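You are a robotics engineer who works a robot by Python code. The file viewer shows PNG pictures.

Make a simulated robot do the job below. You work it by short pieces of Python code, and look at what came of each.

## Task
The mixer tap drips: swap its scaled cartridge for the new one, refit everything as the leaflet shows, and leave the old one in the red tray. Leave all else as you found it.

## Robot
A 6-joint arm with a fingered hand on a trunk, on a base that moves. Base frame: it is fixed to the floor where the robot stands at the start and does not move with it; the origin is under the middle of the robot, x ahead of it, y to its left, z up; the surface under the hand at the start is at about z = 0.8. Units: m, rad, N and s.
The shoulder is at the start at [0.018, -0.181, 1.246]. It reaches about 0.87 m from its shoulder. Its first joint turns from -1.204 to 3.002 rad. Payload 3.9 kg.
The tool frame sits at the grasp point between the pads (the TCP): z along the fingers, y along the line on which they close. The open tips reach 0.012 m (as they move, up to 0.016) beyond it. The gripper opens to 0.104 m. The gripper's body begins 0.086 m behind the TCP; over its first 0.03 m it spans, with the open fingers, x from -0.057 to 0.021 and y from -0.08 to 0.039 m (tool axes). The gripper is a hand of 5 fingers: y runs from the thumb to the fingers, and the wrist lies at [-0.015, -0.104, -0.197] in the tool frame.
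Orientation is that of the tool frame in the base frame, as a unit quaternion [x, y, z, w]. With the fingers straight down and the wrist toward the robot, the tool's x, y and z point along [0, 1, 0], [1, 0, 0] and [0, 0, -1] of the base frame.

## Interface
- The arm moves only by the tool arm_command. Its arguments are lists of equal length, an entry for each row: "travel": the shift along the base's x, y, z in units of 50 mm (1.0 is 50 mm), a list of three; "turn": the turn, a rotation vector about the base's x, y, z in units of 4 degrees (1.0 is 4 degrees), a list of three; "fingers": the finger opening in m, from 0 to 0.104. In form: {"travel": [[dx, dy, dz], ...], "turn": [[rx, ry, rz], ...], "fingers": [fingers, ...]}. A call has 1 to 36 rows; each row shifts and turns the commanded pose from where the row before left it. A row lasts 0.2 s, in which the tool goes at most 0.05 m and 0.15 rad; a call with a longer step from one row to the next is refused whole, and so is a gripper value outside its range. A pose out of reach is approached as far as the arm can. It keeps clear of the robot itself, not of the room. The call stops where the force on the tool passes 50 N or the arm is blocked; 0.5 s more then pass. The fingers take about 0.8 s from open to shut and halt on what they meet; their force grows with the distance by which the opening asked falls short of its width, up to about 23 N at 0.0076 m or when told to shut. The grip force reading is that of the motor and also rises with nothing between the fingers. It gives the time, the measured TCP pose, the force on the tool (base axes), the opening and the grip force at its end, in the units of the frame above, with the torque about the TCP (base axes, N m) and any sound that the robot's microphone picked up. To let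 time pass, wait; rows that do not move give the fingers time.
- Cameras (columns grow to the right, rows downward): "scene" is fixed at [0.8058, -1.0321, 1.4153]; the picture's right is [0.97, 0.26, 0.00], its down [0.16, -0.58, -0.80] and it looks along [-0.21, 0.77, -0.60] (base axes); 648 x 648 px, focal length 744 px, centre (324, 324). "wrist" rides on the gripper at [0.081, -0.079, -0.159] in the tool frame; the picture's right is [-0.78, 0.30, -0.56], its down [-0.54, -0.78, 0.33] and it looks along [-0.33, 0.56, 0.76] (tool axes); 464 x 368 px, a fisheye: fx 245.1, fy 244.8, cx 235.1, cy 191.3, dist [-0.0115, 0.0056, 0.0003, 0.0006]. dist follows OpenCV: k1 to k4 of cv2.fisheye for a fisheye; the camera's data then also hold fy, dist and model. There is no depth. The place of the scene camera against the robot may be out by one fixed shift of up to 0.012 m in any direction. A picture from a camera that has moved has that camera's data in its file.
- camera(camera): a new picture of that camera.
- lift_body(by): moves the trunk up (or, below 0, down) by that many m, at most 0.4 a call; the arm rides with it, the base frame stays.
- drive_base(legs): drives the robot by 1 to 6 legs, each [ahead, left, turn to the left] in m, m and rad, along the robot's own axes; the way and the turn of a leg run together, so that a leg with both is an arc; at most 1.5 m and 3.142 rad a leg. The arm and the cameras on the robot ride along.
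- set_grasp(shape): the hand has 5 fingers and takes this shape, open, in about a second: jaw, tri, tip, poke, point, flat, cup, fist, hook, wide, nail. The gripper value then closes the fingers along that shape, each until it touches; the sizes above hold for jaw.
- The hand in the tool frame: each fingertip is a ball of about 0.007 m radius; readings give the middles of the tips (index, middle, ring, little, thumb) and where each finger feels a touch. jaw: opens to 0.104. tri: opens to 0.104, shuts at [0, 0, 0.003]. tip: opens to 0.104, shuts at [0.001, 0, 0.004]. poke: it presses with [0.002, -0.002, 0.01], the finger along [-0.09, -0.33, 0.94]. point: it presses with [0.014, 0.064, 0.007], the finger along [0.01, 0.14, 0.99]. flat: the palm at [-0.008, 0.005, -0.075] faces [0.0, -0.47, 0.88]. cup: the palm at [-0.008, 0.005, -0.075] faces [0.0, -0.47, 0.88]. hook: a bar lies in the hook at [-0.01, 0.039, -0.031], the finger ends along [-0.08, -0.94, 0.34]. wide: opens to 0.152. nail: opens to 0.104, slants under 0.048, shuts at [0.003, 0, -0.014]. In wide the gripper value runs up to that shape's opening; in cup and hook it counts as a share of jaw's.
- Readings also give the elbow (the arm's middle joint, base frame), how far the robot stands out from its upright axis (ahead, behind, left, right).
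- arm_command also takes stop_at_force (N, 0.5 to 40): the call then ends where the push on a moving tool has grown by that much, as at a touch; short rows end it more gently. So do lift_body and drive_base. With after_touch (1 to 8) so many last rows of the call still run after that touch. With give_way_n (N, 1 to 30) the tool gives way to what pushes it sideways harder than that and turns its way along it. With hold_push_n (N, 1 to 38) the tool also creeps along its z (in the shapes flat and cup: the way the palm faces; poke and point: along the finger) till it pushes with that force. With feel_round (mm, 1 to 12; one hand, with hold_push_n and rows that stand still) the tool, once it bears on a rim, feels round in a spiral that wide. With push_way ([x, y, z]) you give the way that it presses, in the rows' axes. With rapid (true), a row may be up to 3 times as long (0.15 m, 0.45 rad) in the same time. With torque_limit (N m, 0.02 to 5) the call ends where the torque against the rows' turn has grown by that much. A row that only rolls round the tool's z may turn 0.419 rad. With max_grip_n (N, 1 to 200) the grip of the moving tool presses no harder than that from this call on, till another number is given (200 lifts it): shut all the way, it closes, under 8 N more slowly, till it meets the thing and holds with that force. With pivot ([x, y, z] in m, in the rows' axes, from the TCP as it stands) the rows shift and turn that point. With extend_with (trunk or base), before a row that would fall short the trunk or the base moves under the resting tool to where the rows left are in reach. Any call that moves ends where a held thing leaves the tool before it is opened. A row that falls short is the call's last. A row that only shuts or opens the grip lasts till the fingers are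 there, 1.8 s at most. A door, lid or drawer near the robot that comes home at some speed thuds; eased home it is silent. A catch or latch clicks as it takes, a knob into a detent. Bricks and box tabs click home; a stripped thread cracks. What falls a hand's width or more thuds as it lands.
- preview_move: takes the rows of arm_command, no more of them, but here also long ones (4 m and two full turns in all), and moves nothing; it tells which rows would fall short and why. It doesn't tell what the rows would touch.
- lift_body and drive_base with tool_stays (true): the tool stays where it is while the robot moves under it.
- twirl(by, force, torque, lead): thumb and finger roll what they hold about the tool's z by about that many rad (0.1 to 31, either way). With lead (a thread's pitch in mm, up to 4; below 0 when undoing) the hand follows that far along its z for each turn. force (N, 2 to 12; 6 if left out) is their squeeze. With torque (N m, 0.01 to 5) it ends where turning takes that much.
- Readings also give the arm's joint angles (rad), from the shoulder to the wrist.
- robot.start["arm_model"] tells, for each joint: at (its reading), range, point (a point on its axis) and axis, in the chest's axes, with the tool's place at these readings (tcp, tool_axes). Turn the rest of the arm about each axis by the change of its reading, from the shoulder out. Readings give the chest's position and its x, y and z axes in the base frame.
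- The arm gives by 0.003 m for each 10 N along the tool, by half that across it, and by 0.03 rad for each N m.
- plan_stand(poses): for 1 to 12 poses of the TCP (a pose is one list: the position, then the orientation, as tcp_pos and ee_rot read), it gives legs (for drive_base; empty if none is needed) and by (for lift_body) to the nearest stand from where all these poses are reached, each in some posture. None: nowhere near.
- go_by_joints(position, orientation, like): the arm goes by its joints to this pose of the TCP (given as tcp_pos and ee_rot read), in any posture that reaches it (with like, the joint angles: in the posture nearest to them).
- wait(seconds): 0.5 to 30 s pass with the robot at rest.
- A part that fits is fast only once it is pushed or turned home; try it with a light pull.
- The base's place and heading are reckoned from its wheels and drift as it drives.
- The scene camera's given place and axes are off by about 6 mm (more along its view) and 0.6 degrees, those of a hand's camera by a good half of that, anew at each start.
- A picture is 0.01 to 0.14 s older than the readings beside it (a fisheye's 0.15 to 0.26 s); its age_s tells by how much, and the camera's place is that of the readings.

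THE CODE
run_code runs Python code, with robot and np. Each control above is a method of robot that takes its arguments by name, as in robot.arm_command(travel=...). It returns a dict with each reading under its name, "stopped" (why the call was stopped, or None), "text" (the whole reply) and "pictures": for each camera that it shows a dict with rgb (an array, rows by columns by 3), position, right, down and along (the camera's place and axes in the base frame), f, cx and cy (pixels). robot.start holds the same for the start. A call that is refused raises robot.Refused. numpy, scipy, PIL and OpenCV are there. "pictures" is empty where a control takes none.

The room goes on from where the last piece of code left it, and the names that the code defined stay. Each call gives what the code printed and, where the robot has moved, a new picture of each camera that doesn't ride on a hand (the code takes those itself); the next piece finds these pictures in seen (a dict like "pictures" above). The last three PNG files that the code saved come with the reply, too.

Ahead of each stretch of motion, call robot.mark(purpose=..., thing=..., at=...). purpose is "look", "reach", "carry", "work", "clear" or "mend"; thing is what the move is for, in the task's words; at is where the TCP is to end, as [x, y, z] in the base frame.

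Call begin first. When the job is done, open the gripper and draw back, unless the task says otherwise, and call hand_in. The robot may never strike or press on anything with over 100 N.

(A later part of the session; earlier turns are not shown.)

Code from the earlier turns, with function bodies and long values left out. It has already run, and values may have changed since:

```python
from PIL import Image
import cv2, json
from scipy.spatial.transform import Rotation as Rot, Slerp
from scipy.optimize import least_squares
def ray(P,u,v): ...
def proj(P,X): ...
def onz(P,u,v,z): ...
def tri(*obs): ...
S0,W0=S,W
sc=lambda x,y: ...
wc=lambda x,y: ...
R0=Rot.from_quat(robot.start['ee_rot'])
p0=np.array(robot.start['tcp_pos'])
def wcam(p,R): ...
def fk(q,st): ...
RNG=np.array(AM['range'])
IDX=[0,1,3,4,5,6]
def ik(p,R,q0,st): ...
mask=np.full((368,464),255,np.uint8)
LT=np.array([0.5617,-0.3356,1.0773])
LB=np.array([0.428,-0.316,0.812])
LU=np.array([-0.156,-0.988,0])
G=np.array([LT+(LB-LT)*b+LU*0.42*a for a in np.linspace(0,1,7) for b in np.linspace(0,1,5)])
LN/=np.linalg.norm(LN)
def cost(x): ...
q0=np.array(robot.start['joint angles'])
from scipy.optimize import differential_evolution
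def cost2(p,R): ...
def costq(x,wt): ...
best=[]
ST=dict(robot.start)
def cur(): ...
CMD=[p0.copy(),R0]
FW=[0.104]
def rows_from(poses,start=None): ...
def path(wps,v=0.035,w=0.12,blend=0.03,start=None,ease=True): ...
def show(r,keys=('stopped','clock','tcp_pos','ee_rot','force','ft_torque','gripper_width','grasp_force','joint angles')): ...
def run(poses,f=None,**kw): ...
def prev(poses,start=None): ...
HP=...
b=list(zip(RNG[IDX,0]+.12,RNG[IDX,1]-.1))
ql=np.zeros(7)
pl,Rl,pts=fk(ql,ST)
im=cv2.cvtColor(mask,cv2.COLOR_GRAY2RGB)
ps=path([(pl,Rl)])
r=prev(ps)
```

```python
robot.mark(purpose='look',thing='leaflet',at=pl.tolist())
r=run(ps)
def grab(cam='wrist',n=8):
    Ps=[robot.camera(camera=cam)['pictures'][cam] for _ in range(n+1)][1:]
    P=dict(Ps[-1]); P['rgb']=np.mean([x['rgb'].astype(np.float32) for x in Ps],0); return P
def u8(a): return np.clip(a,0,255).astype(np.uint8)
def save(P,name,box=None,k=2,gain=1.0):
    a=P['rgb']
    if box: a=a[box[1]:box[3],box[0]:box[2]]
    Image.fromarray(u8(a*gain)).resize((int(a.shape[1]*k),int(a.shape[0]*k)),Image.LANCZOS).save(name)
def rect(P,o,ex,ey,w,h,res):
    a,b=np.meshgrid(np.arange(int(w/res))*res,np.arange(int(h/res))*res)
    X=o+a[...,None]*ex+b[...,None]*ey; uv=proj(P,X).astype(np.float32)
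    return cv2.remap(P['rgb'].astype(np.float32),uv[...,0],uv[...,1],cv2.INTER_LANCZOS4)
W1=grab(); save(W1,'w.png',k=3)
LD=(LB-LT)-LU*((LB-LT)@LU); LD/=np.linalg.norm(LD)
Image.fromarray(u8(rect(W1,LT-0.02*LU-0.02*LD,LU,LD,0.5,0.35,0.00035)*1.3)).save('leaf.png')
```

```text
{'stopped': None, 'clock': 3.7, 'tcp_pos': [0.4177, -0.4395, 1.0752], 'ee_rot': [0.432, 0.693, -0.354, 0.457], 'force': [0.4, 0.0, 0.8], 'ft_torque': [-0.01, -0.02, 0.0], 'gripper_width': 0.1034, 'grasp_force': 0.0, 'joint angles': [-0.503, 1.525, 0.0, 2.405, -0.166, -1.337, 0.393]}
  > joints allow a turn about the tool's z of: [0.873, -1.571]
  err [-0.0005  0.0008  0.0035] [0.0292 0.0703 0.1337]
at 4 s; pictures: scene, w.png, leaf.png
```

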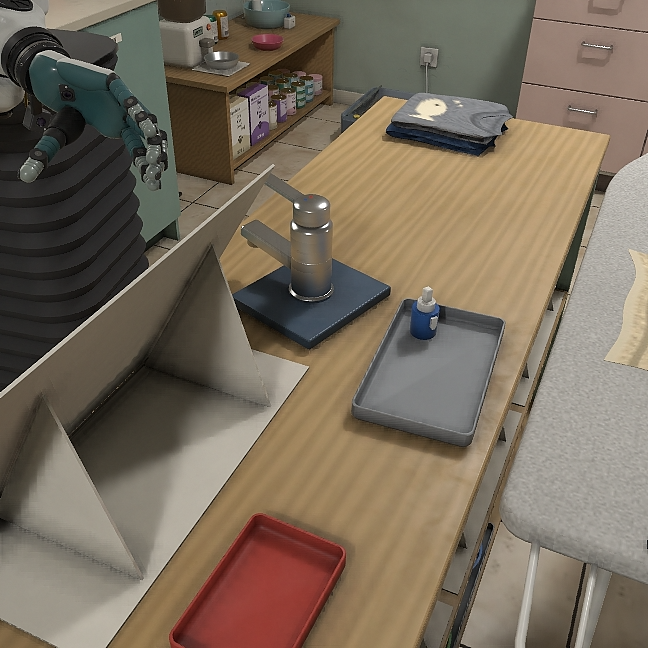

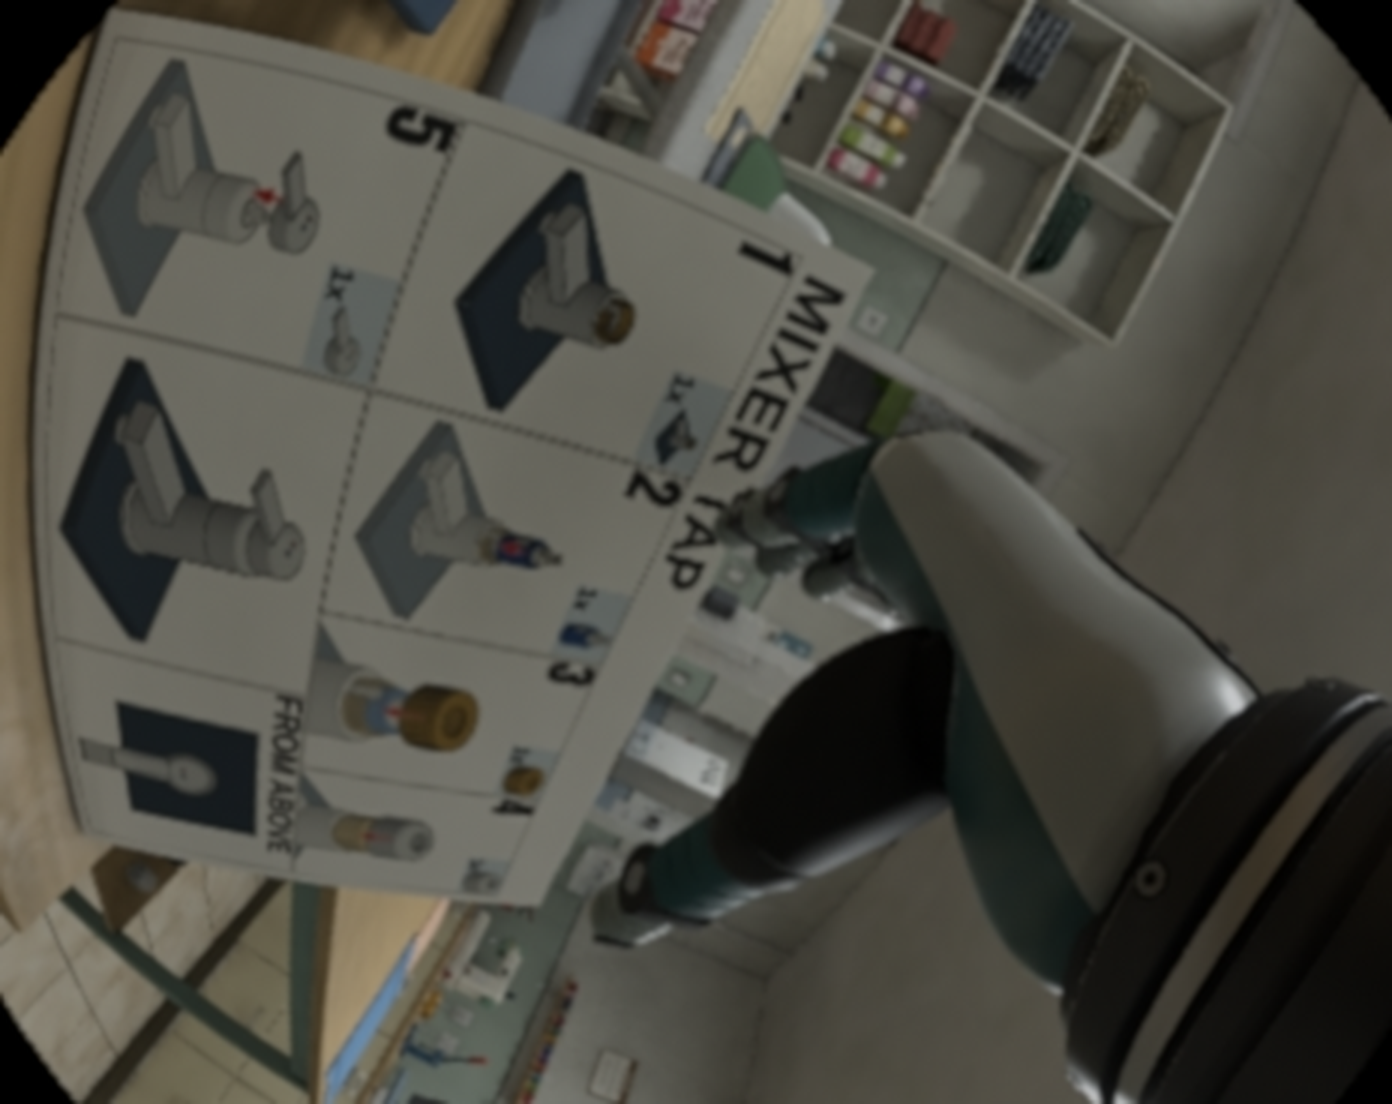

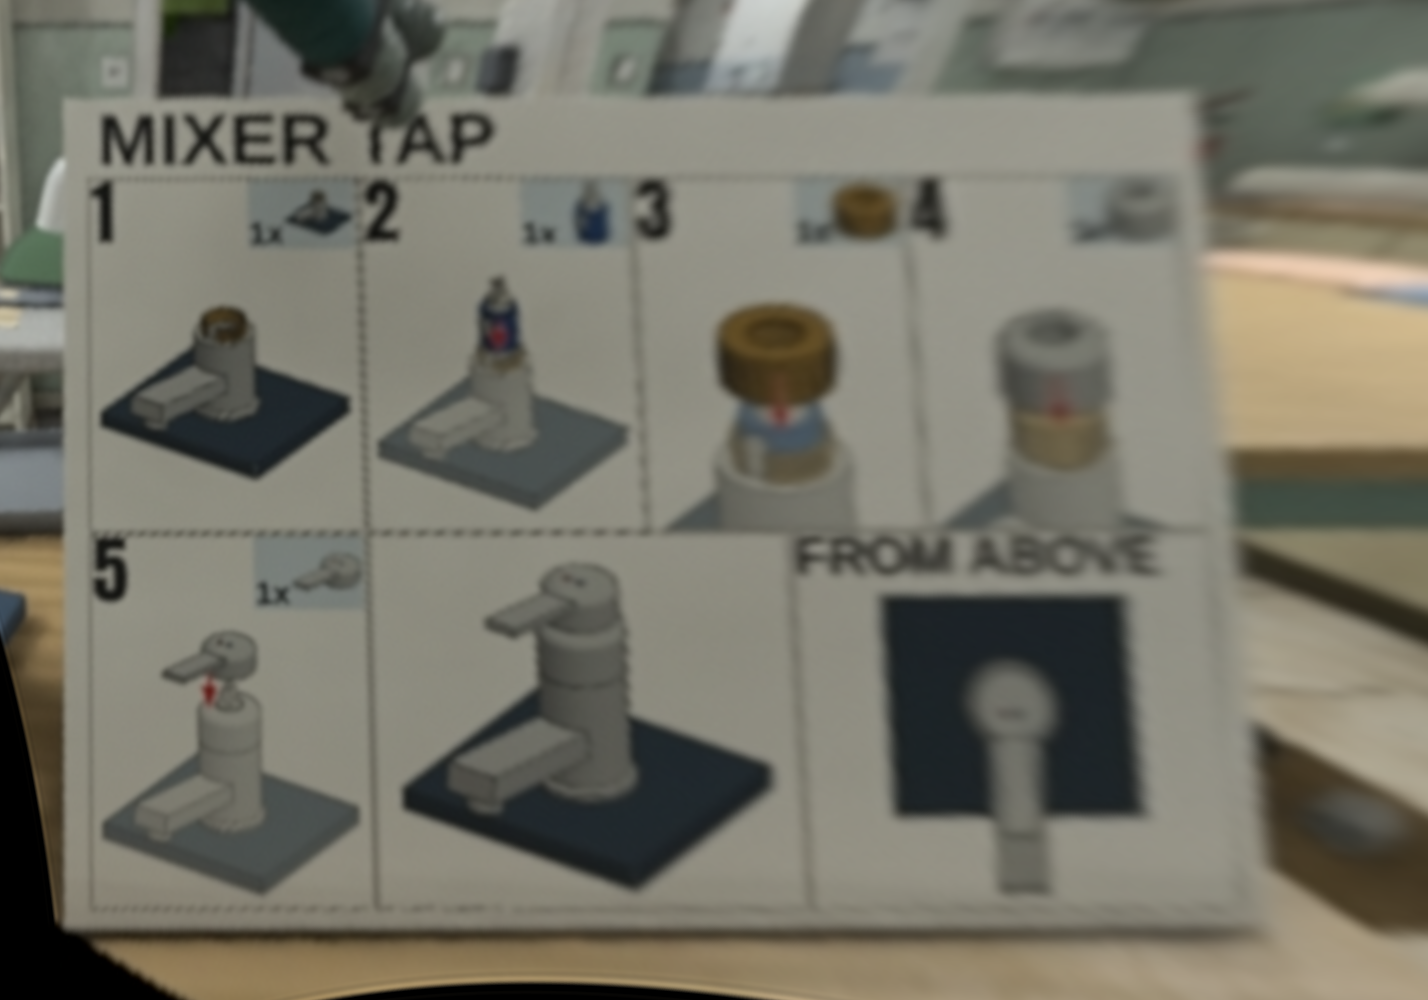

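```python
W1=grab(n=30)
def deconv(a,sig=1.0,k=0.01):
    a=a.astype(np.float64); pad=16; b=np.pad(a,((pad,pad),(pad,pad),(0,0)),mode='reflect')
    fy=np.fft.fftfreq(b.shape[0])[:,None];fx=np.fft.fftfreq(b.shape[1])[None]
    H=np.exp(-2*np.pi**2*sig**2*(fx**2+fy**2)); F=(H*(1+k)/(H**2+k))[...,None]
    return np.real(np.fft.ifft2(np.fft.fft2(b,axes=(0,1))*F,axes=(0,1)))[pad:-pad,pad:-pad].astype(np.float32)
def sharp(P,sig=1.0,k=0.004):
    Q=dict(P); Q['rgb']=deconv(P['rgb'],sig,k); return Q
Q=sharp(W1)
Image.fromarray(u8(rect(Q,LT+0.0*LU+0.02*LD,LU,LD,0.21,0.15,0.00015)*1.7)).save('l1.png')
Image.fromarray(u8(rect(Q,LT+0.2*LU+0.02*LD,LU,LD,0.21,0.15,0.00015)*1.7)).save('l2.png')
Image.fromarray(u8(rect(Q,LT+0.0*LU+0.16*LD,LU,LD,0.27,0.15,0.0002)*1.7)).save('l3.png')
```

```text
at 4 s; pictures: l1.png, l2.png, l3.png
```

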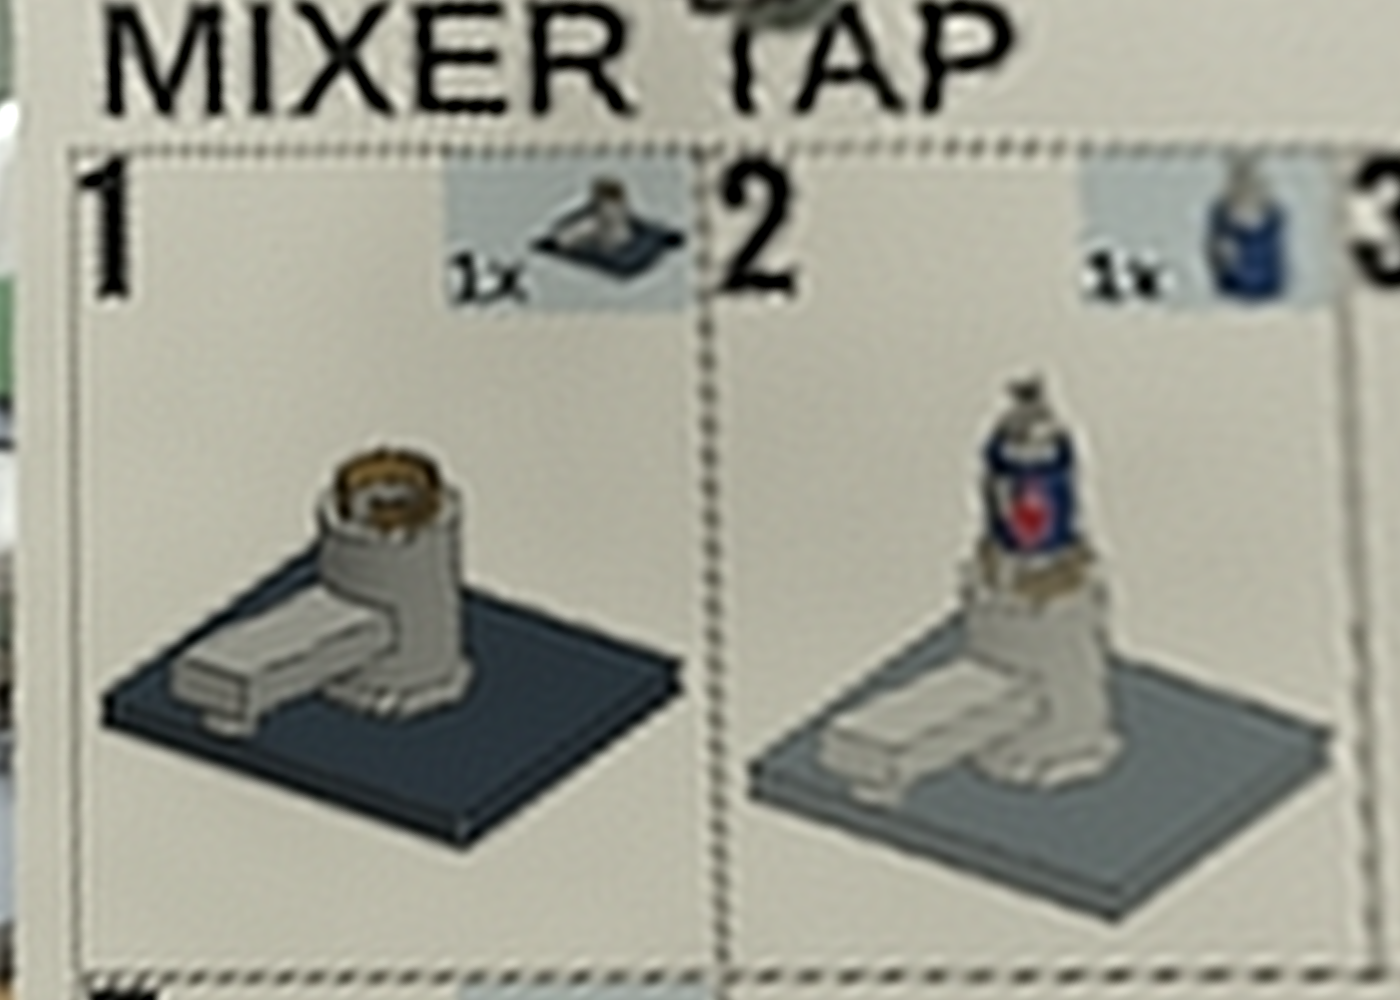

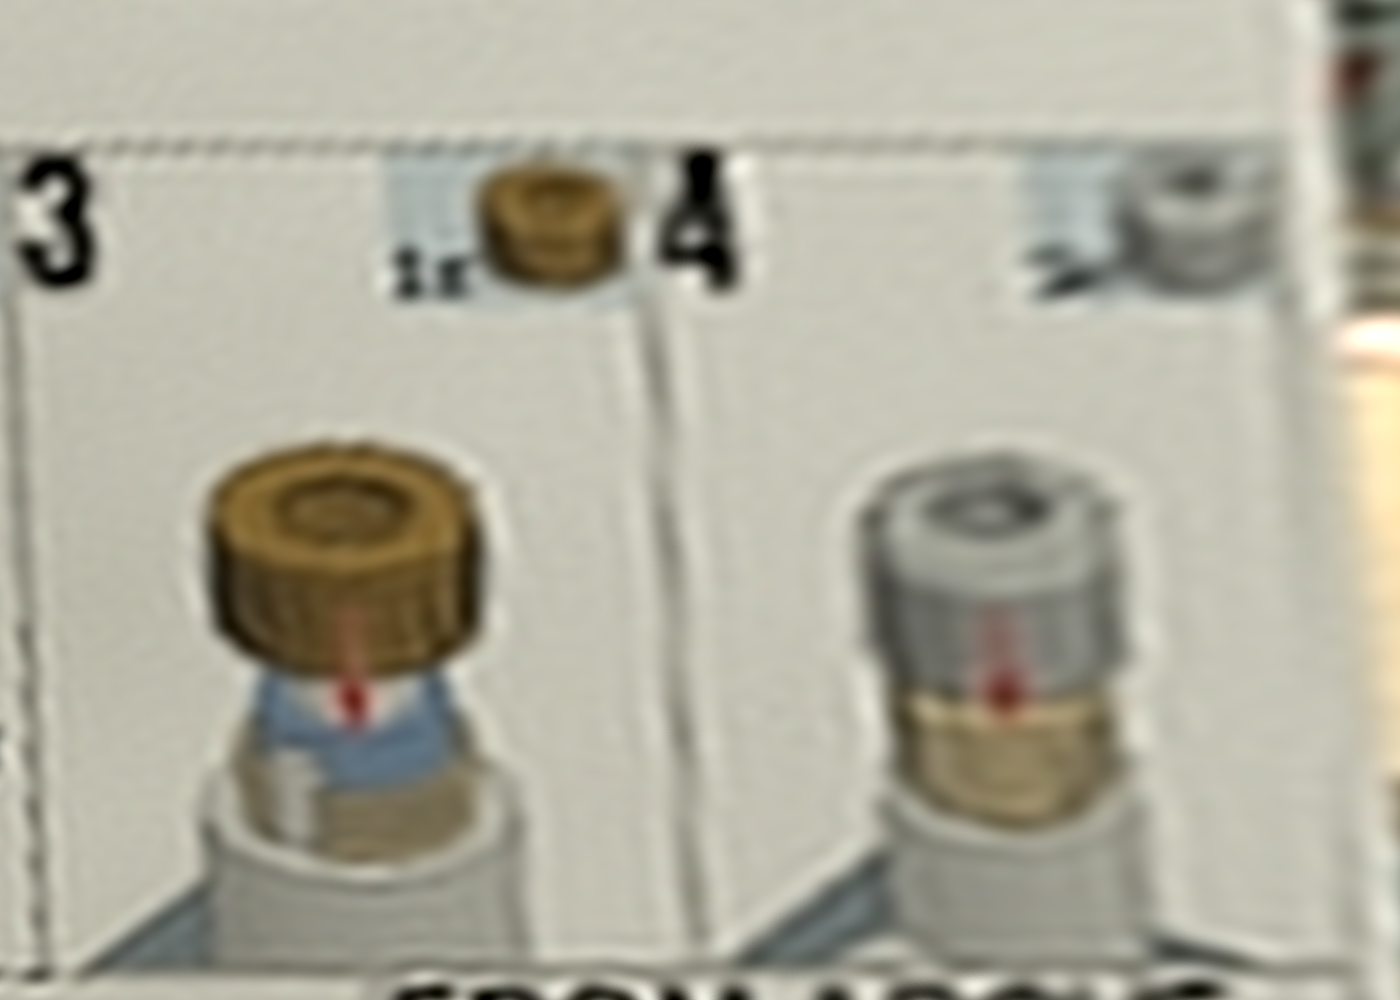

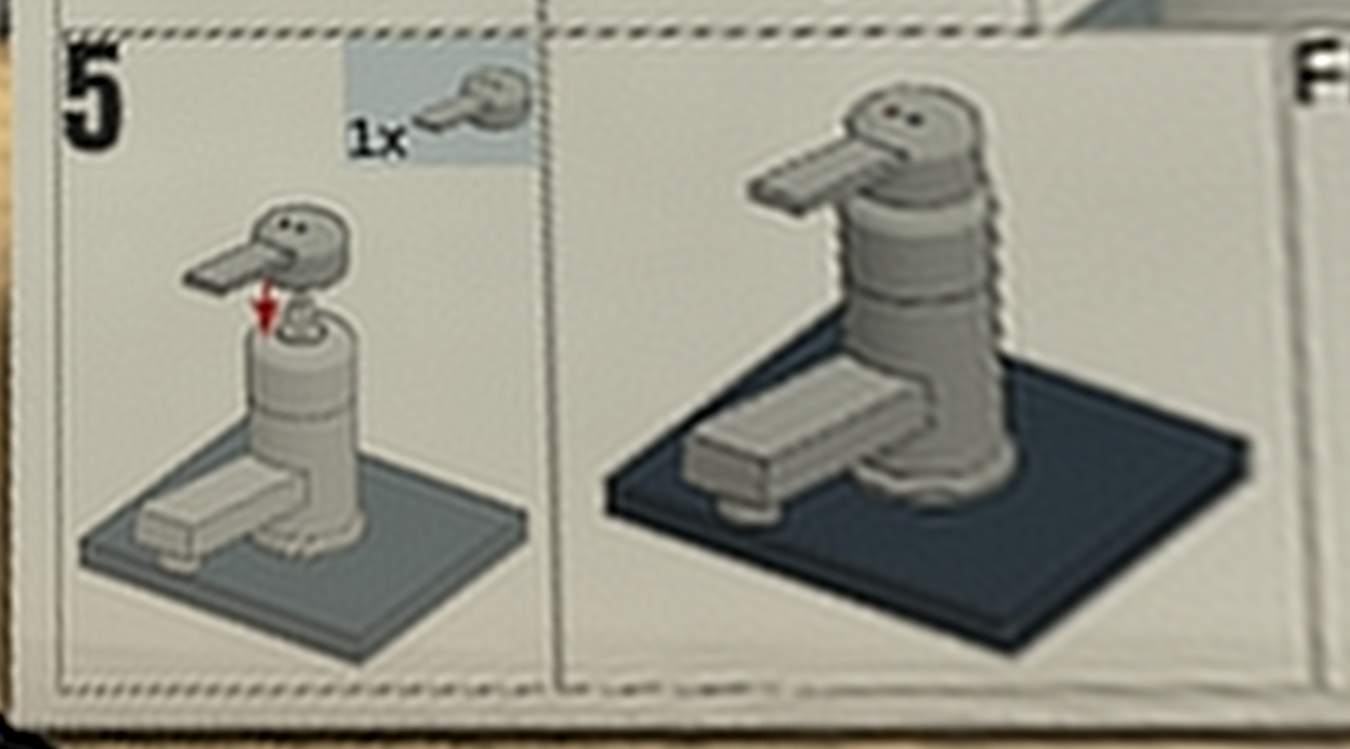

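```python
S1=grab('scene',n=20); ST1=dict(ST)
save(S1,'s1.png',box=(230,165,400,355),k=7)
save(S1,'s2.png',box=(395,275,460,350),k=14)
save(S1,'s3.png',box=(0,80,200,210),k=6)
print(ST['fingertips'])
p,R=cur(); tips=p+R.apply(ST['fingertips']); print(tips, (proj(S1,tips)-[0,80]+.5)*6)
```

```text
[[0.0054, 0.0583, 0.0032], [-0.0118, 0.0587, 0.0038], [-0.0278, 0.0586, 0.0004], [-0.0425, 0.0571, -0.0184], [-0.0001, -0.0583, 0.0022]]
[[ 0.4713 -0.4189  1.0635]
 [ 0.4755 -0.424   1.0794]
 [ 0.4777 -0.4254  1.0955]
 [ 0.4732 -0.4134  1.1157]
 [ 0.3647 -0.4634  1.0801]] [[977.8131 735.204 ]
 [975.3762 665.8377]
 [970.9077 581.312 ]
 [961.2504 432.9004]
 [250.2068 687.5276]]
at 4 s; pictures: s1.png, s2.png, s3.png
```

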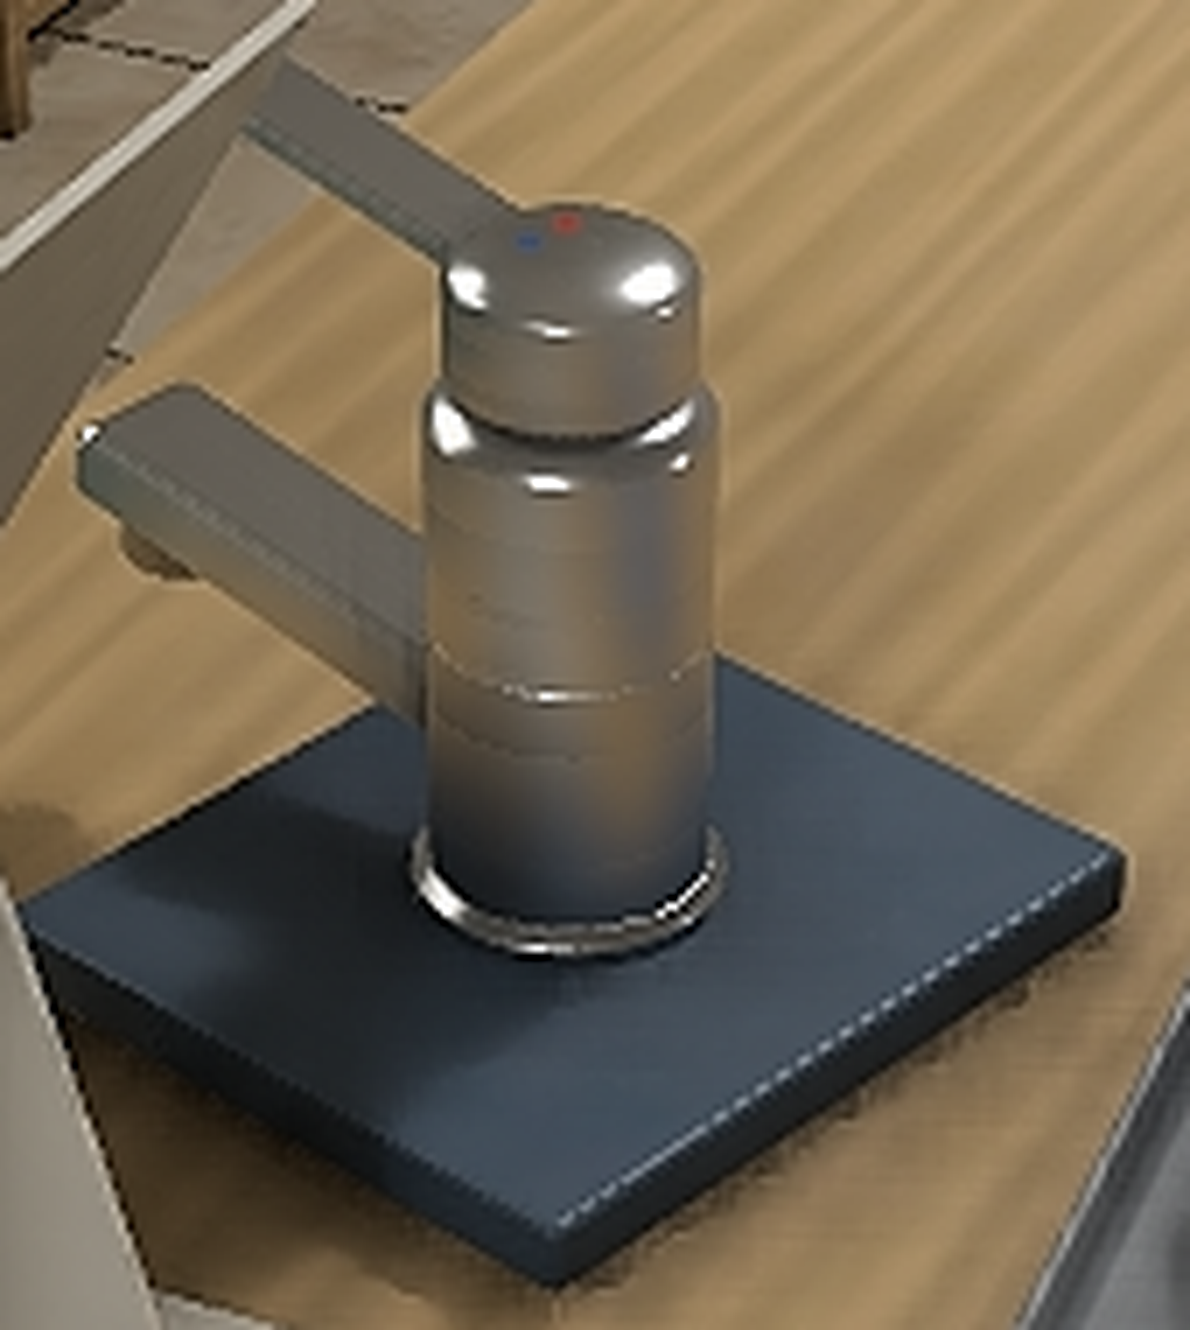

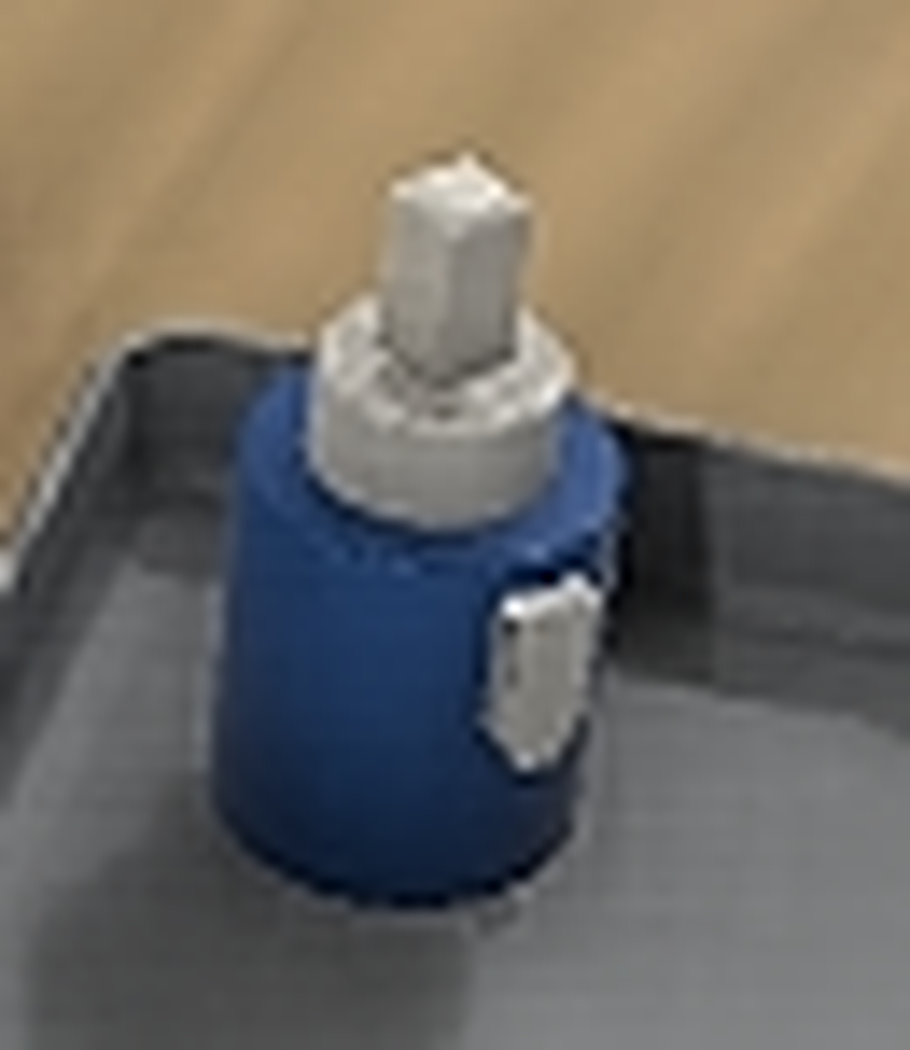

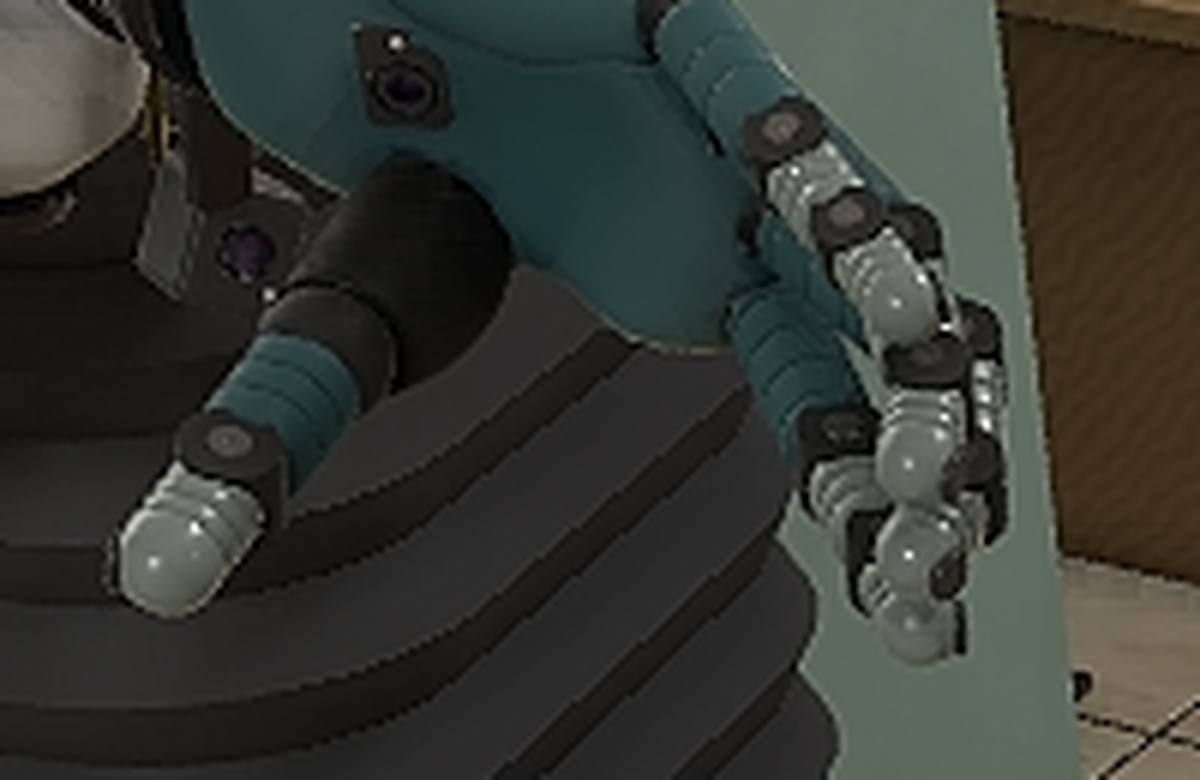

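```python
save(S0,'s3.png',box=(110,80,290,200),k=7)
tips0=p0+R0.apply(robot.start['fingertips']); print((proj(S0,tips0)-[110,80]+.5)*7)
Q=sharp(W0,1.0,0.03); save(Q,'w0.png',box=(40,80,270,260),k=6,gain=1.3)
print((proj(W0,tips0)-[40,80]+.5)*6, proj(W0,tips0))
save(sharp(W1),'w1.png',box=(180,140,320,330),k=6,gain=1.6)
print((proj(W1,tips)-[180,140]+.5)*6)
```

```text
[[942.1224 679.5722]
 [906.2318 731.2115]
 [866.9741 756.439 ]
 [812.5228 681.5427]
 [237.5436 602.9798]]
[[1231.5306  605.6356]
 [1312.4144  664.773 ]
 [1398.4399  711.2979]
 [1542.0525  730.0433]
 [1001.743  1359.053 ]] [[244.7551 180.4393]
 [258.2357 190.2955]
 [272.5733 198.0497]
 [296.5087 201.1739]
 [206.4572 306.0088]]
[[384.2084 238.7051]
 [466.0276 298.2288]
 [552.899  345.0304]
 [697.4711 363.7161]
 [150.9697 997.6076]]
at 4 s; pictures: s3.png, w0.png, w1.png
```

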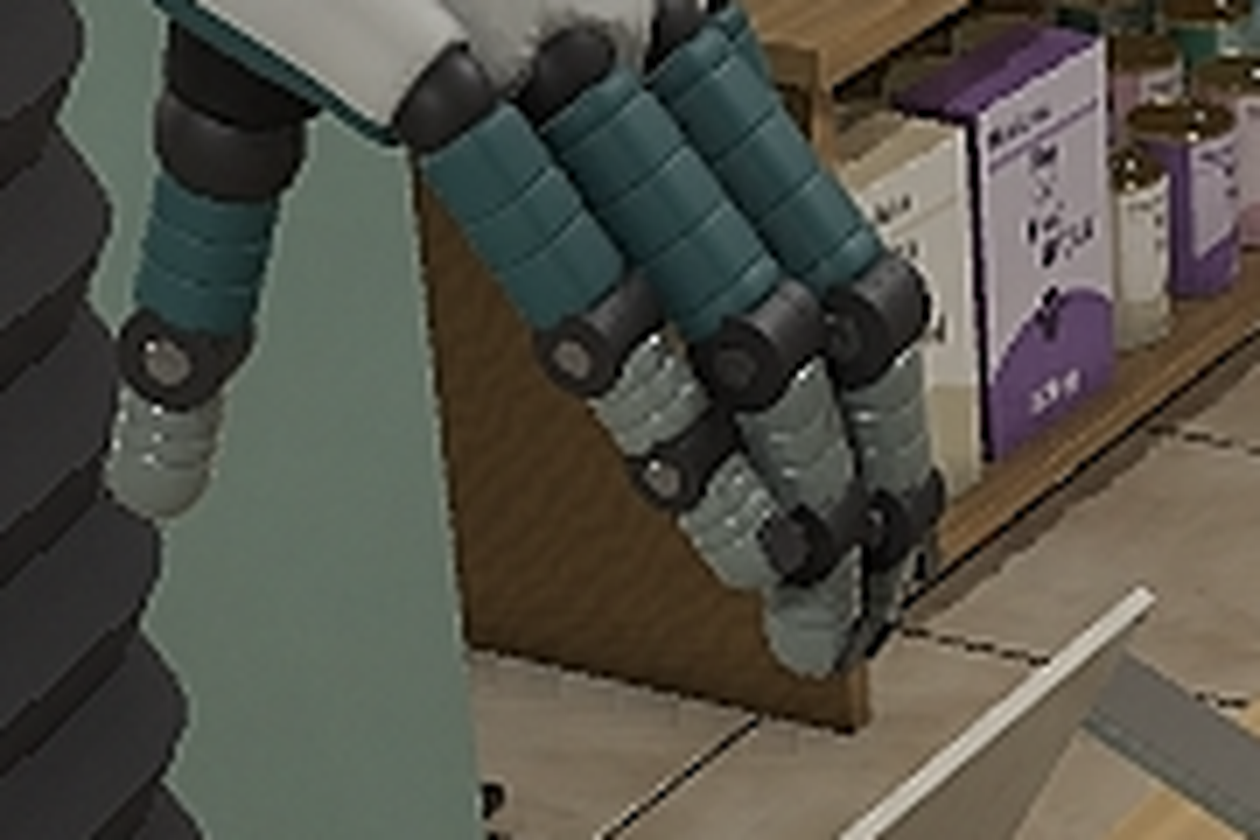

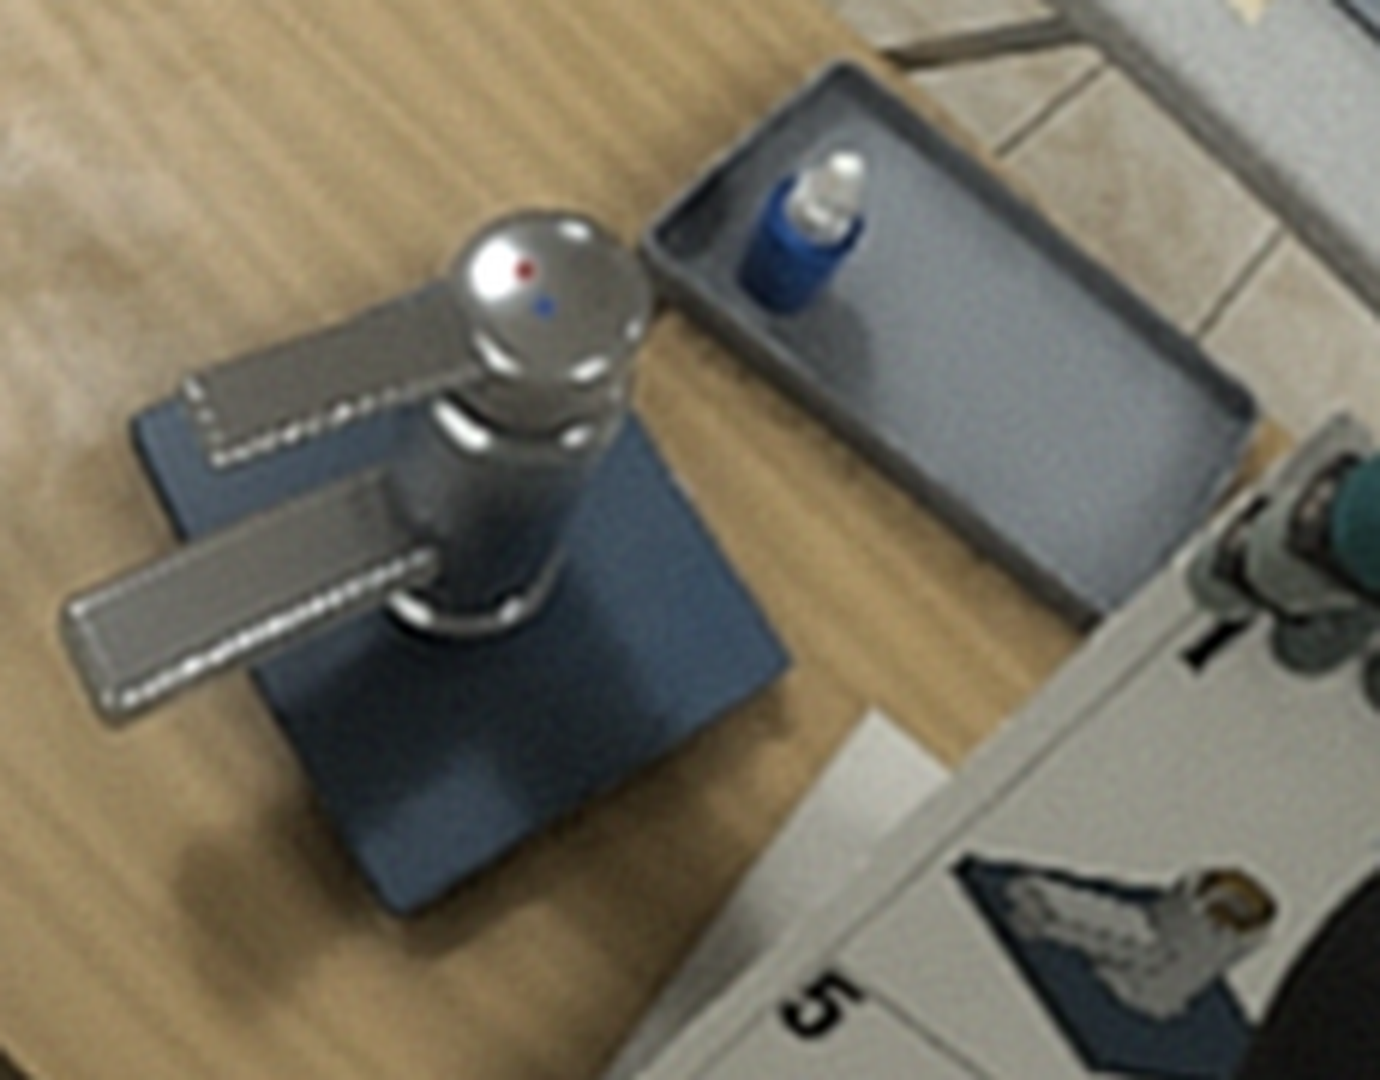

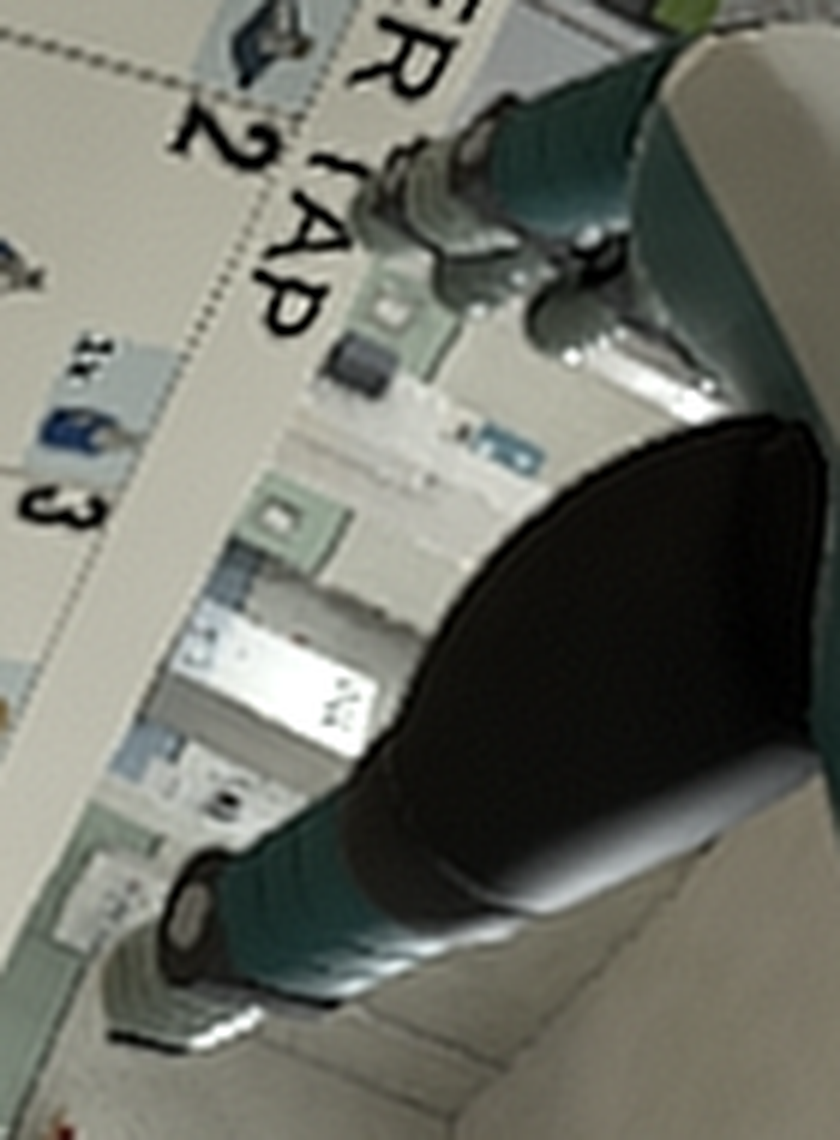

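```python
def px(box,k,x,y): return (box[0]+(x+.5)/k-.5, box[1]+(y+.5)/k-.5)
PIC={'S':S1,'W0':W0,'W1':W1}; KNOWN=[]; OBS=[]
for X,(x,y) in zip(tips,[(920,628),(915,548),(917,462),(900,300),(168,565)]): KNOWN.append(('S',X,px((0,80),6,x,y),1.0))
for i,(x,y) in {2:(808,632),3:(745,548),4:(158,468)}.items(): KNOWN.append(('S',tips0[i],px((110,80),7,x,y),1.0))
for i,(x,y) in {0:(390,213),1:(473,275),2:(566,322),4:(157,990)}.items(): KNOWN.append(('W1',tips[i],px((180,140),6,x,y),1.5))
s7=lambda x,y:px((230,165),7,x,y); w6=lambda x,y:px((40,80),6,x,y); s14=lambda x,y:px((395,275),14,x,y); w3=lambda x,y:px((0,0),3,x,y)
OBS+=[('S','red',s7(567,222),.3),('W0','red',w6(526,270),.3),('S','blue',s7(529,241),.3),('W0','blue',w6(544,306),.3),
('S','stem',s14(460,196),.4),('W0','stem',w6(846,163),.5),
('S','pl_s',s7(555,1236),.6),('W0','pl_s',w6(792,661),.7),('S','pl_e',s7(1128,852),.7),('W0','pl_w',w6(398,915),.8),('W0','pl_n',w6(130,420),.8),
('S','sb',px((210,150),4,396,867),.6),('W0','sb',w6(873,706),.7),
('S','lt',px((110,80),7,1143,588),.7),('W0','lt',w6(1343,412),1.),('W1','lt',w3(874,270),1.),
('W0','lb',px((0,0),2,257,556),1.),('W1','lb',w3(112,10),1.5),
('S','sp1',s7(188,384),1.),('W0','sp1',w6(72,603),1.),('S','sp2',s7(90,436),1.),('W0','sp2',w6(116,700),1.),
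('S','tr1',px((210,150),4,785,597),1.5),('W0','tr1',w6(645,243),1.5),('S','tr2',px((210,150),4,1178,680),1.5),('W0','tr2',w6(845,60),1.5),
('W0','n5',w6(820,1003),1.),('W1','n5',w3(420,130),1.),('W0','d1',w6(958,862),1.),('W1','d1',w3(578,170),1.)]
def corr(P,x):
    x=x[6:12] if P.get('model')=='fisheye' else x[:6]
    B=np.array([P['right'],P['down'],P['along']]).T; u,_,vt=np.linalg.svd(B); B=u@vt
    Q=dict(P); Q['position']=P['position']+B@x[:3]; Bn=B@Rot.from_rotvec(x[3:]).as_matrix(); Q['right'],Q['down'],Q['along']=Bn.T; return Q
def bundle(extra=None,verbose=True):
    global XC,PT
    names=sorted({o[1] for o in OBS}); X0=[]
    for n in names:
        ob=[(PIC[o[0]],*o[2]) for o in OBS if o[1]==n]
        X0.append(PT[n] if n in PT else (tri(*ob)[0] if len(ob)>1 else onz(*ob[0],0.82)))
    def f(x):
        C={k:corr(P,x) for k,P in PIC.items()}; pt=dict(zip(names,x[12:].reshape(-1,3)))
        r=[x[:3]/0.009,x[3:6]/0.008,x[6:9]/0.0025,x[9:12]/0.005]
        for k,X,uv,s in KNOWN: r.append((proj(C[k],X)-uv)/s)
        for k,n,uv,s in OBS: r.append((proj(C[k],pt[n])-uv)/s)
        a,b,c,d=[pt[n] for n in ('pl_s','pl_e','pl_n','pl_w')]
        r.append(np.r_[a[2]-b[2],a[2]-c[2],a[2]-d[2],(a+c-b-d)[:2],pt['red'][2]-pt['blue'][2],(b-a)@(d-a)/0.15]/0.0004)
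        if extra: r.append(extra(pt,C))
        return np.concatenate(r)
    s=least_squares(f,np.r_[XC,np.ravel(X0)],loss='soft_l1',x_scale=0.001); XC=s.x[:12]; PT=dict(zip(names,s.x[12:].reshape(-1,3)))
    if verbose:
        print('cost',s.cost,'XC',XC); C={k:corr(P,XC) for k,P in PIC.items()}
        for n in names: print(n,PT[n],[(o[0],(proj(C[o[0]],PT[n])-o[2]).round(1).tolist()) for o in OBS if o[1]==n])
        print([(k,(proj(C[k],X)-uv).round(1).tolist()) for k,X,uv,s in KNOWN])
XC=np.zeros(12);PT={}
bundle()
p,R=cur(); print(R.inv().apply(W1['position']-p))
```

```text
cost 11.770340289152156 XC [ 0.0005  0.0099  0.0127 -0.0063  0.0104 -0.01   -0.0007  0.0011  0.0002 -0.0076 -0.001  -0.0003]
blue [ 0.5692 -0.2103  0.9563] [('S', [-0.0, -0.1]), ('W0', [0.0, -0.0])]
d1 [ 0.5096 -0.3451  0.9625] [('W0', [0.1, 0.1]), ('W1', [0.0, -0.1])]
lb [ 0.425  -0.3194  0.8066] [('W0', [0.1, 0.0]), ('W1', [-0.0, -0.1])]
lt [ 0.5722 -0.3423  1.0642] [('S', [-0.0, -0.2]), ('W0', [0.4, -0.1]), ('W1', [-0.8, -0.5])]
n5 [ 0.4838 -0.3451  0.9139] [('W0', [0.7, 0.3]), ('W1', [-0.0, -0.6])]
pl_e [ 0.6805 -0.1669  0.8149] [('S', [-0.5, 0.0])]
pl_n [ 0.5483 -0.1007  0.8149] [('W0', [-0.4, -0.5])]
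pl_s [ 0.605  -0.3173  0.8149] [('S', [0.2, 0.1]), ('W0', [0.4, 0.3])]
pl_w [ 0.4728 -0.251   0.8149] [('W0', [-0.0, -0.4])]
red [ 0.574  -0.2018  0.9565] [('S', [0.0, 0.1]), ('W0', [-0.0, 0.0])]
sb [ 0.6138 -0.3494  0.8016] [('S', [0.1, -0.1]), ('W0', [-0.0, 0.3])]
sp1 [ 0.4777 -0.144   0.8772] [('S', [0.0, -0.0]), ('W0', [-0.0, 0.0])]
sp2 [ 0.4651 -0.1673  0.8758] [('S', [0.1, -0.1]), ('W0', [-0.0, 0.2])]
stem [ 0.7388 -0.2404  0.8706] [('S', [0.1, -0.1]), ('W0', [-0.0, 0.5])]
tr1 [ 0.7072 -0.197   0.8184] [('S', [-0.4, 0.3]), ('W0', [0.1, -0.9])]
tr2 [ 0.8399 -0.2089  0.8192] [('S', [-0.2, 0.3]), ('W0', [0.1, -0.7])]
[('S', [-0.8, -1.0]), ('S', [-0.3, 0.2]), ('S', [-1.3, -0.0]), ('S', [0.1, 1.6]), ('S', [0.2, -0.5]), ('S', [-0.2, -0.1]), ('S', [0.9, 0.5]), ('S', [1.2, 0.5]), ('W1', [-0.0, 1.1]), ('W1', [-0.2, 0.7]), ('W1', [-1.3, 0.8]), ('W1', [0.0, -1.9])]
[ 0.0806 -0.0777 -0.1601]
at 4 s; pictures: none, as the robot has not moved
```

```python
r=robot.camera(camera='wrist'); print({k:v for k,v in r.items() if k!='pictures'})
def circ(c,r,z,n=72):
    a=np.linspace(0,2*np.pi,n+1); return np.c_[c[0]+r*np.cos(a),c[1]+r*np.sin(a),np.full(n+1,z)]
def over(P,name,box,k,curves=(),pts=(),gain=1.0,raw=False):
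    C=P if raw else corr(P,XC)
    a=P['rgb'][box[1]:box[3],box[0]:box[2]]
    im=np.array(Image.fromarray(u8(a*gain)).resize((int(a.shape[1]*k),int(a.shape[0]*k)),Image.LANCZOS))
    cols=[(255,0,0),(0,255,0),(0,255,255),(255,0,255),(255,255,0)]
    for i,c in enumerate(curves):
        uv=(proj(C,c)-box[:2]+.5)*k-.5; cv2.polylines(im,[(uv*16).astype(np.int32)],False,cols[i%5],1,cv2.LINE_AA,4)
    for X in pts:
        uv=(proj(C,X)-box[:2]+.5)*k-.5; cv2.circle(im,(int(uv[0]),int(uv[1])),4,(255,0,0),1)
    if name: Image.fromarray(im).save(name)
    return im
SC=corr(S1,XC)
ang=np.arctan2(*(PT['pl_w']-PT['pl_s'])[1::-1]); print('spout dir',np.degrees(ang),'plate',np.linalg.norm(PT['pl_w']-PT['pl_s']),np.linalg.norm(PT['pl_e']-PT['pl_s']),(PT['pl_w']+PT['pl_e'])/2)
TAP=np.array([0.5772,-0.209])
over(S1,'s1.png',(230,165,400,355),7,[circ(TAP,0.0305,0.815),circ(TAP,0.0265,0.875),circ(TAP,0.0265,0.921),circ(TAP,0.0225,0.930),circ(TAP,0.0225,0.950)])
NC=PT['stem'][:2]
over(S1,'s2.png',(395,275,460,350),14,[circ(NC,0.0175,0.803),circ(NC,0.0175,0.843),circ(NC,0.0115,0.843),circ(NC,0.0115,0.853),circ(NC,0.0065,0.871)])
```

```text
{'stopped': None, 'text': 'taken', 'taken': ''}
spout dir 153.37192791411442 plate 0.14788897063702566 0.16826635401198842 [ 0.5767 -0.2089  0.8149]
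at 4 s; pictures: s1.png, s2.png
```

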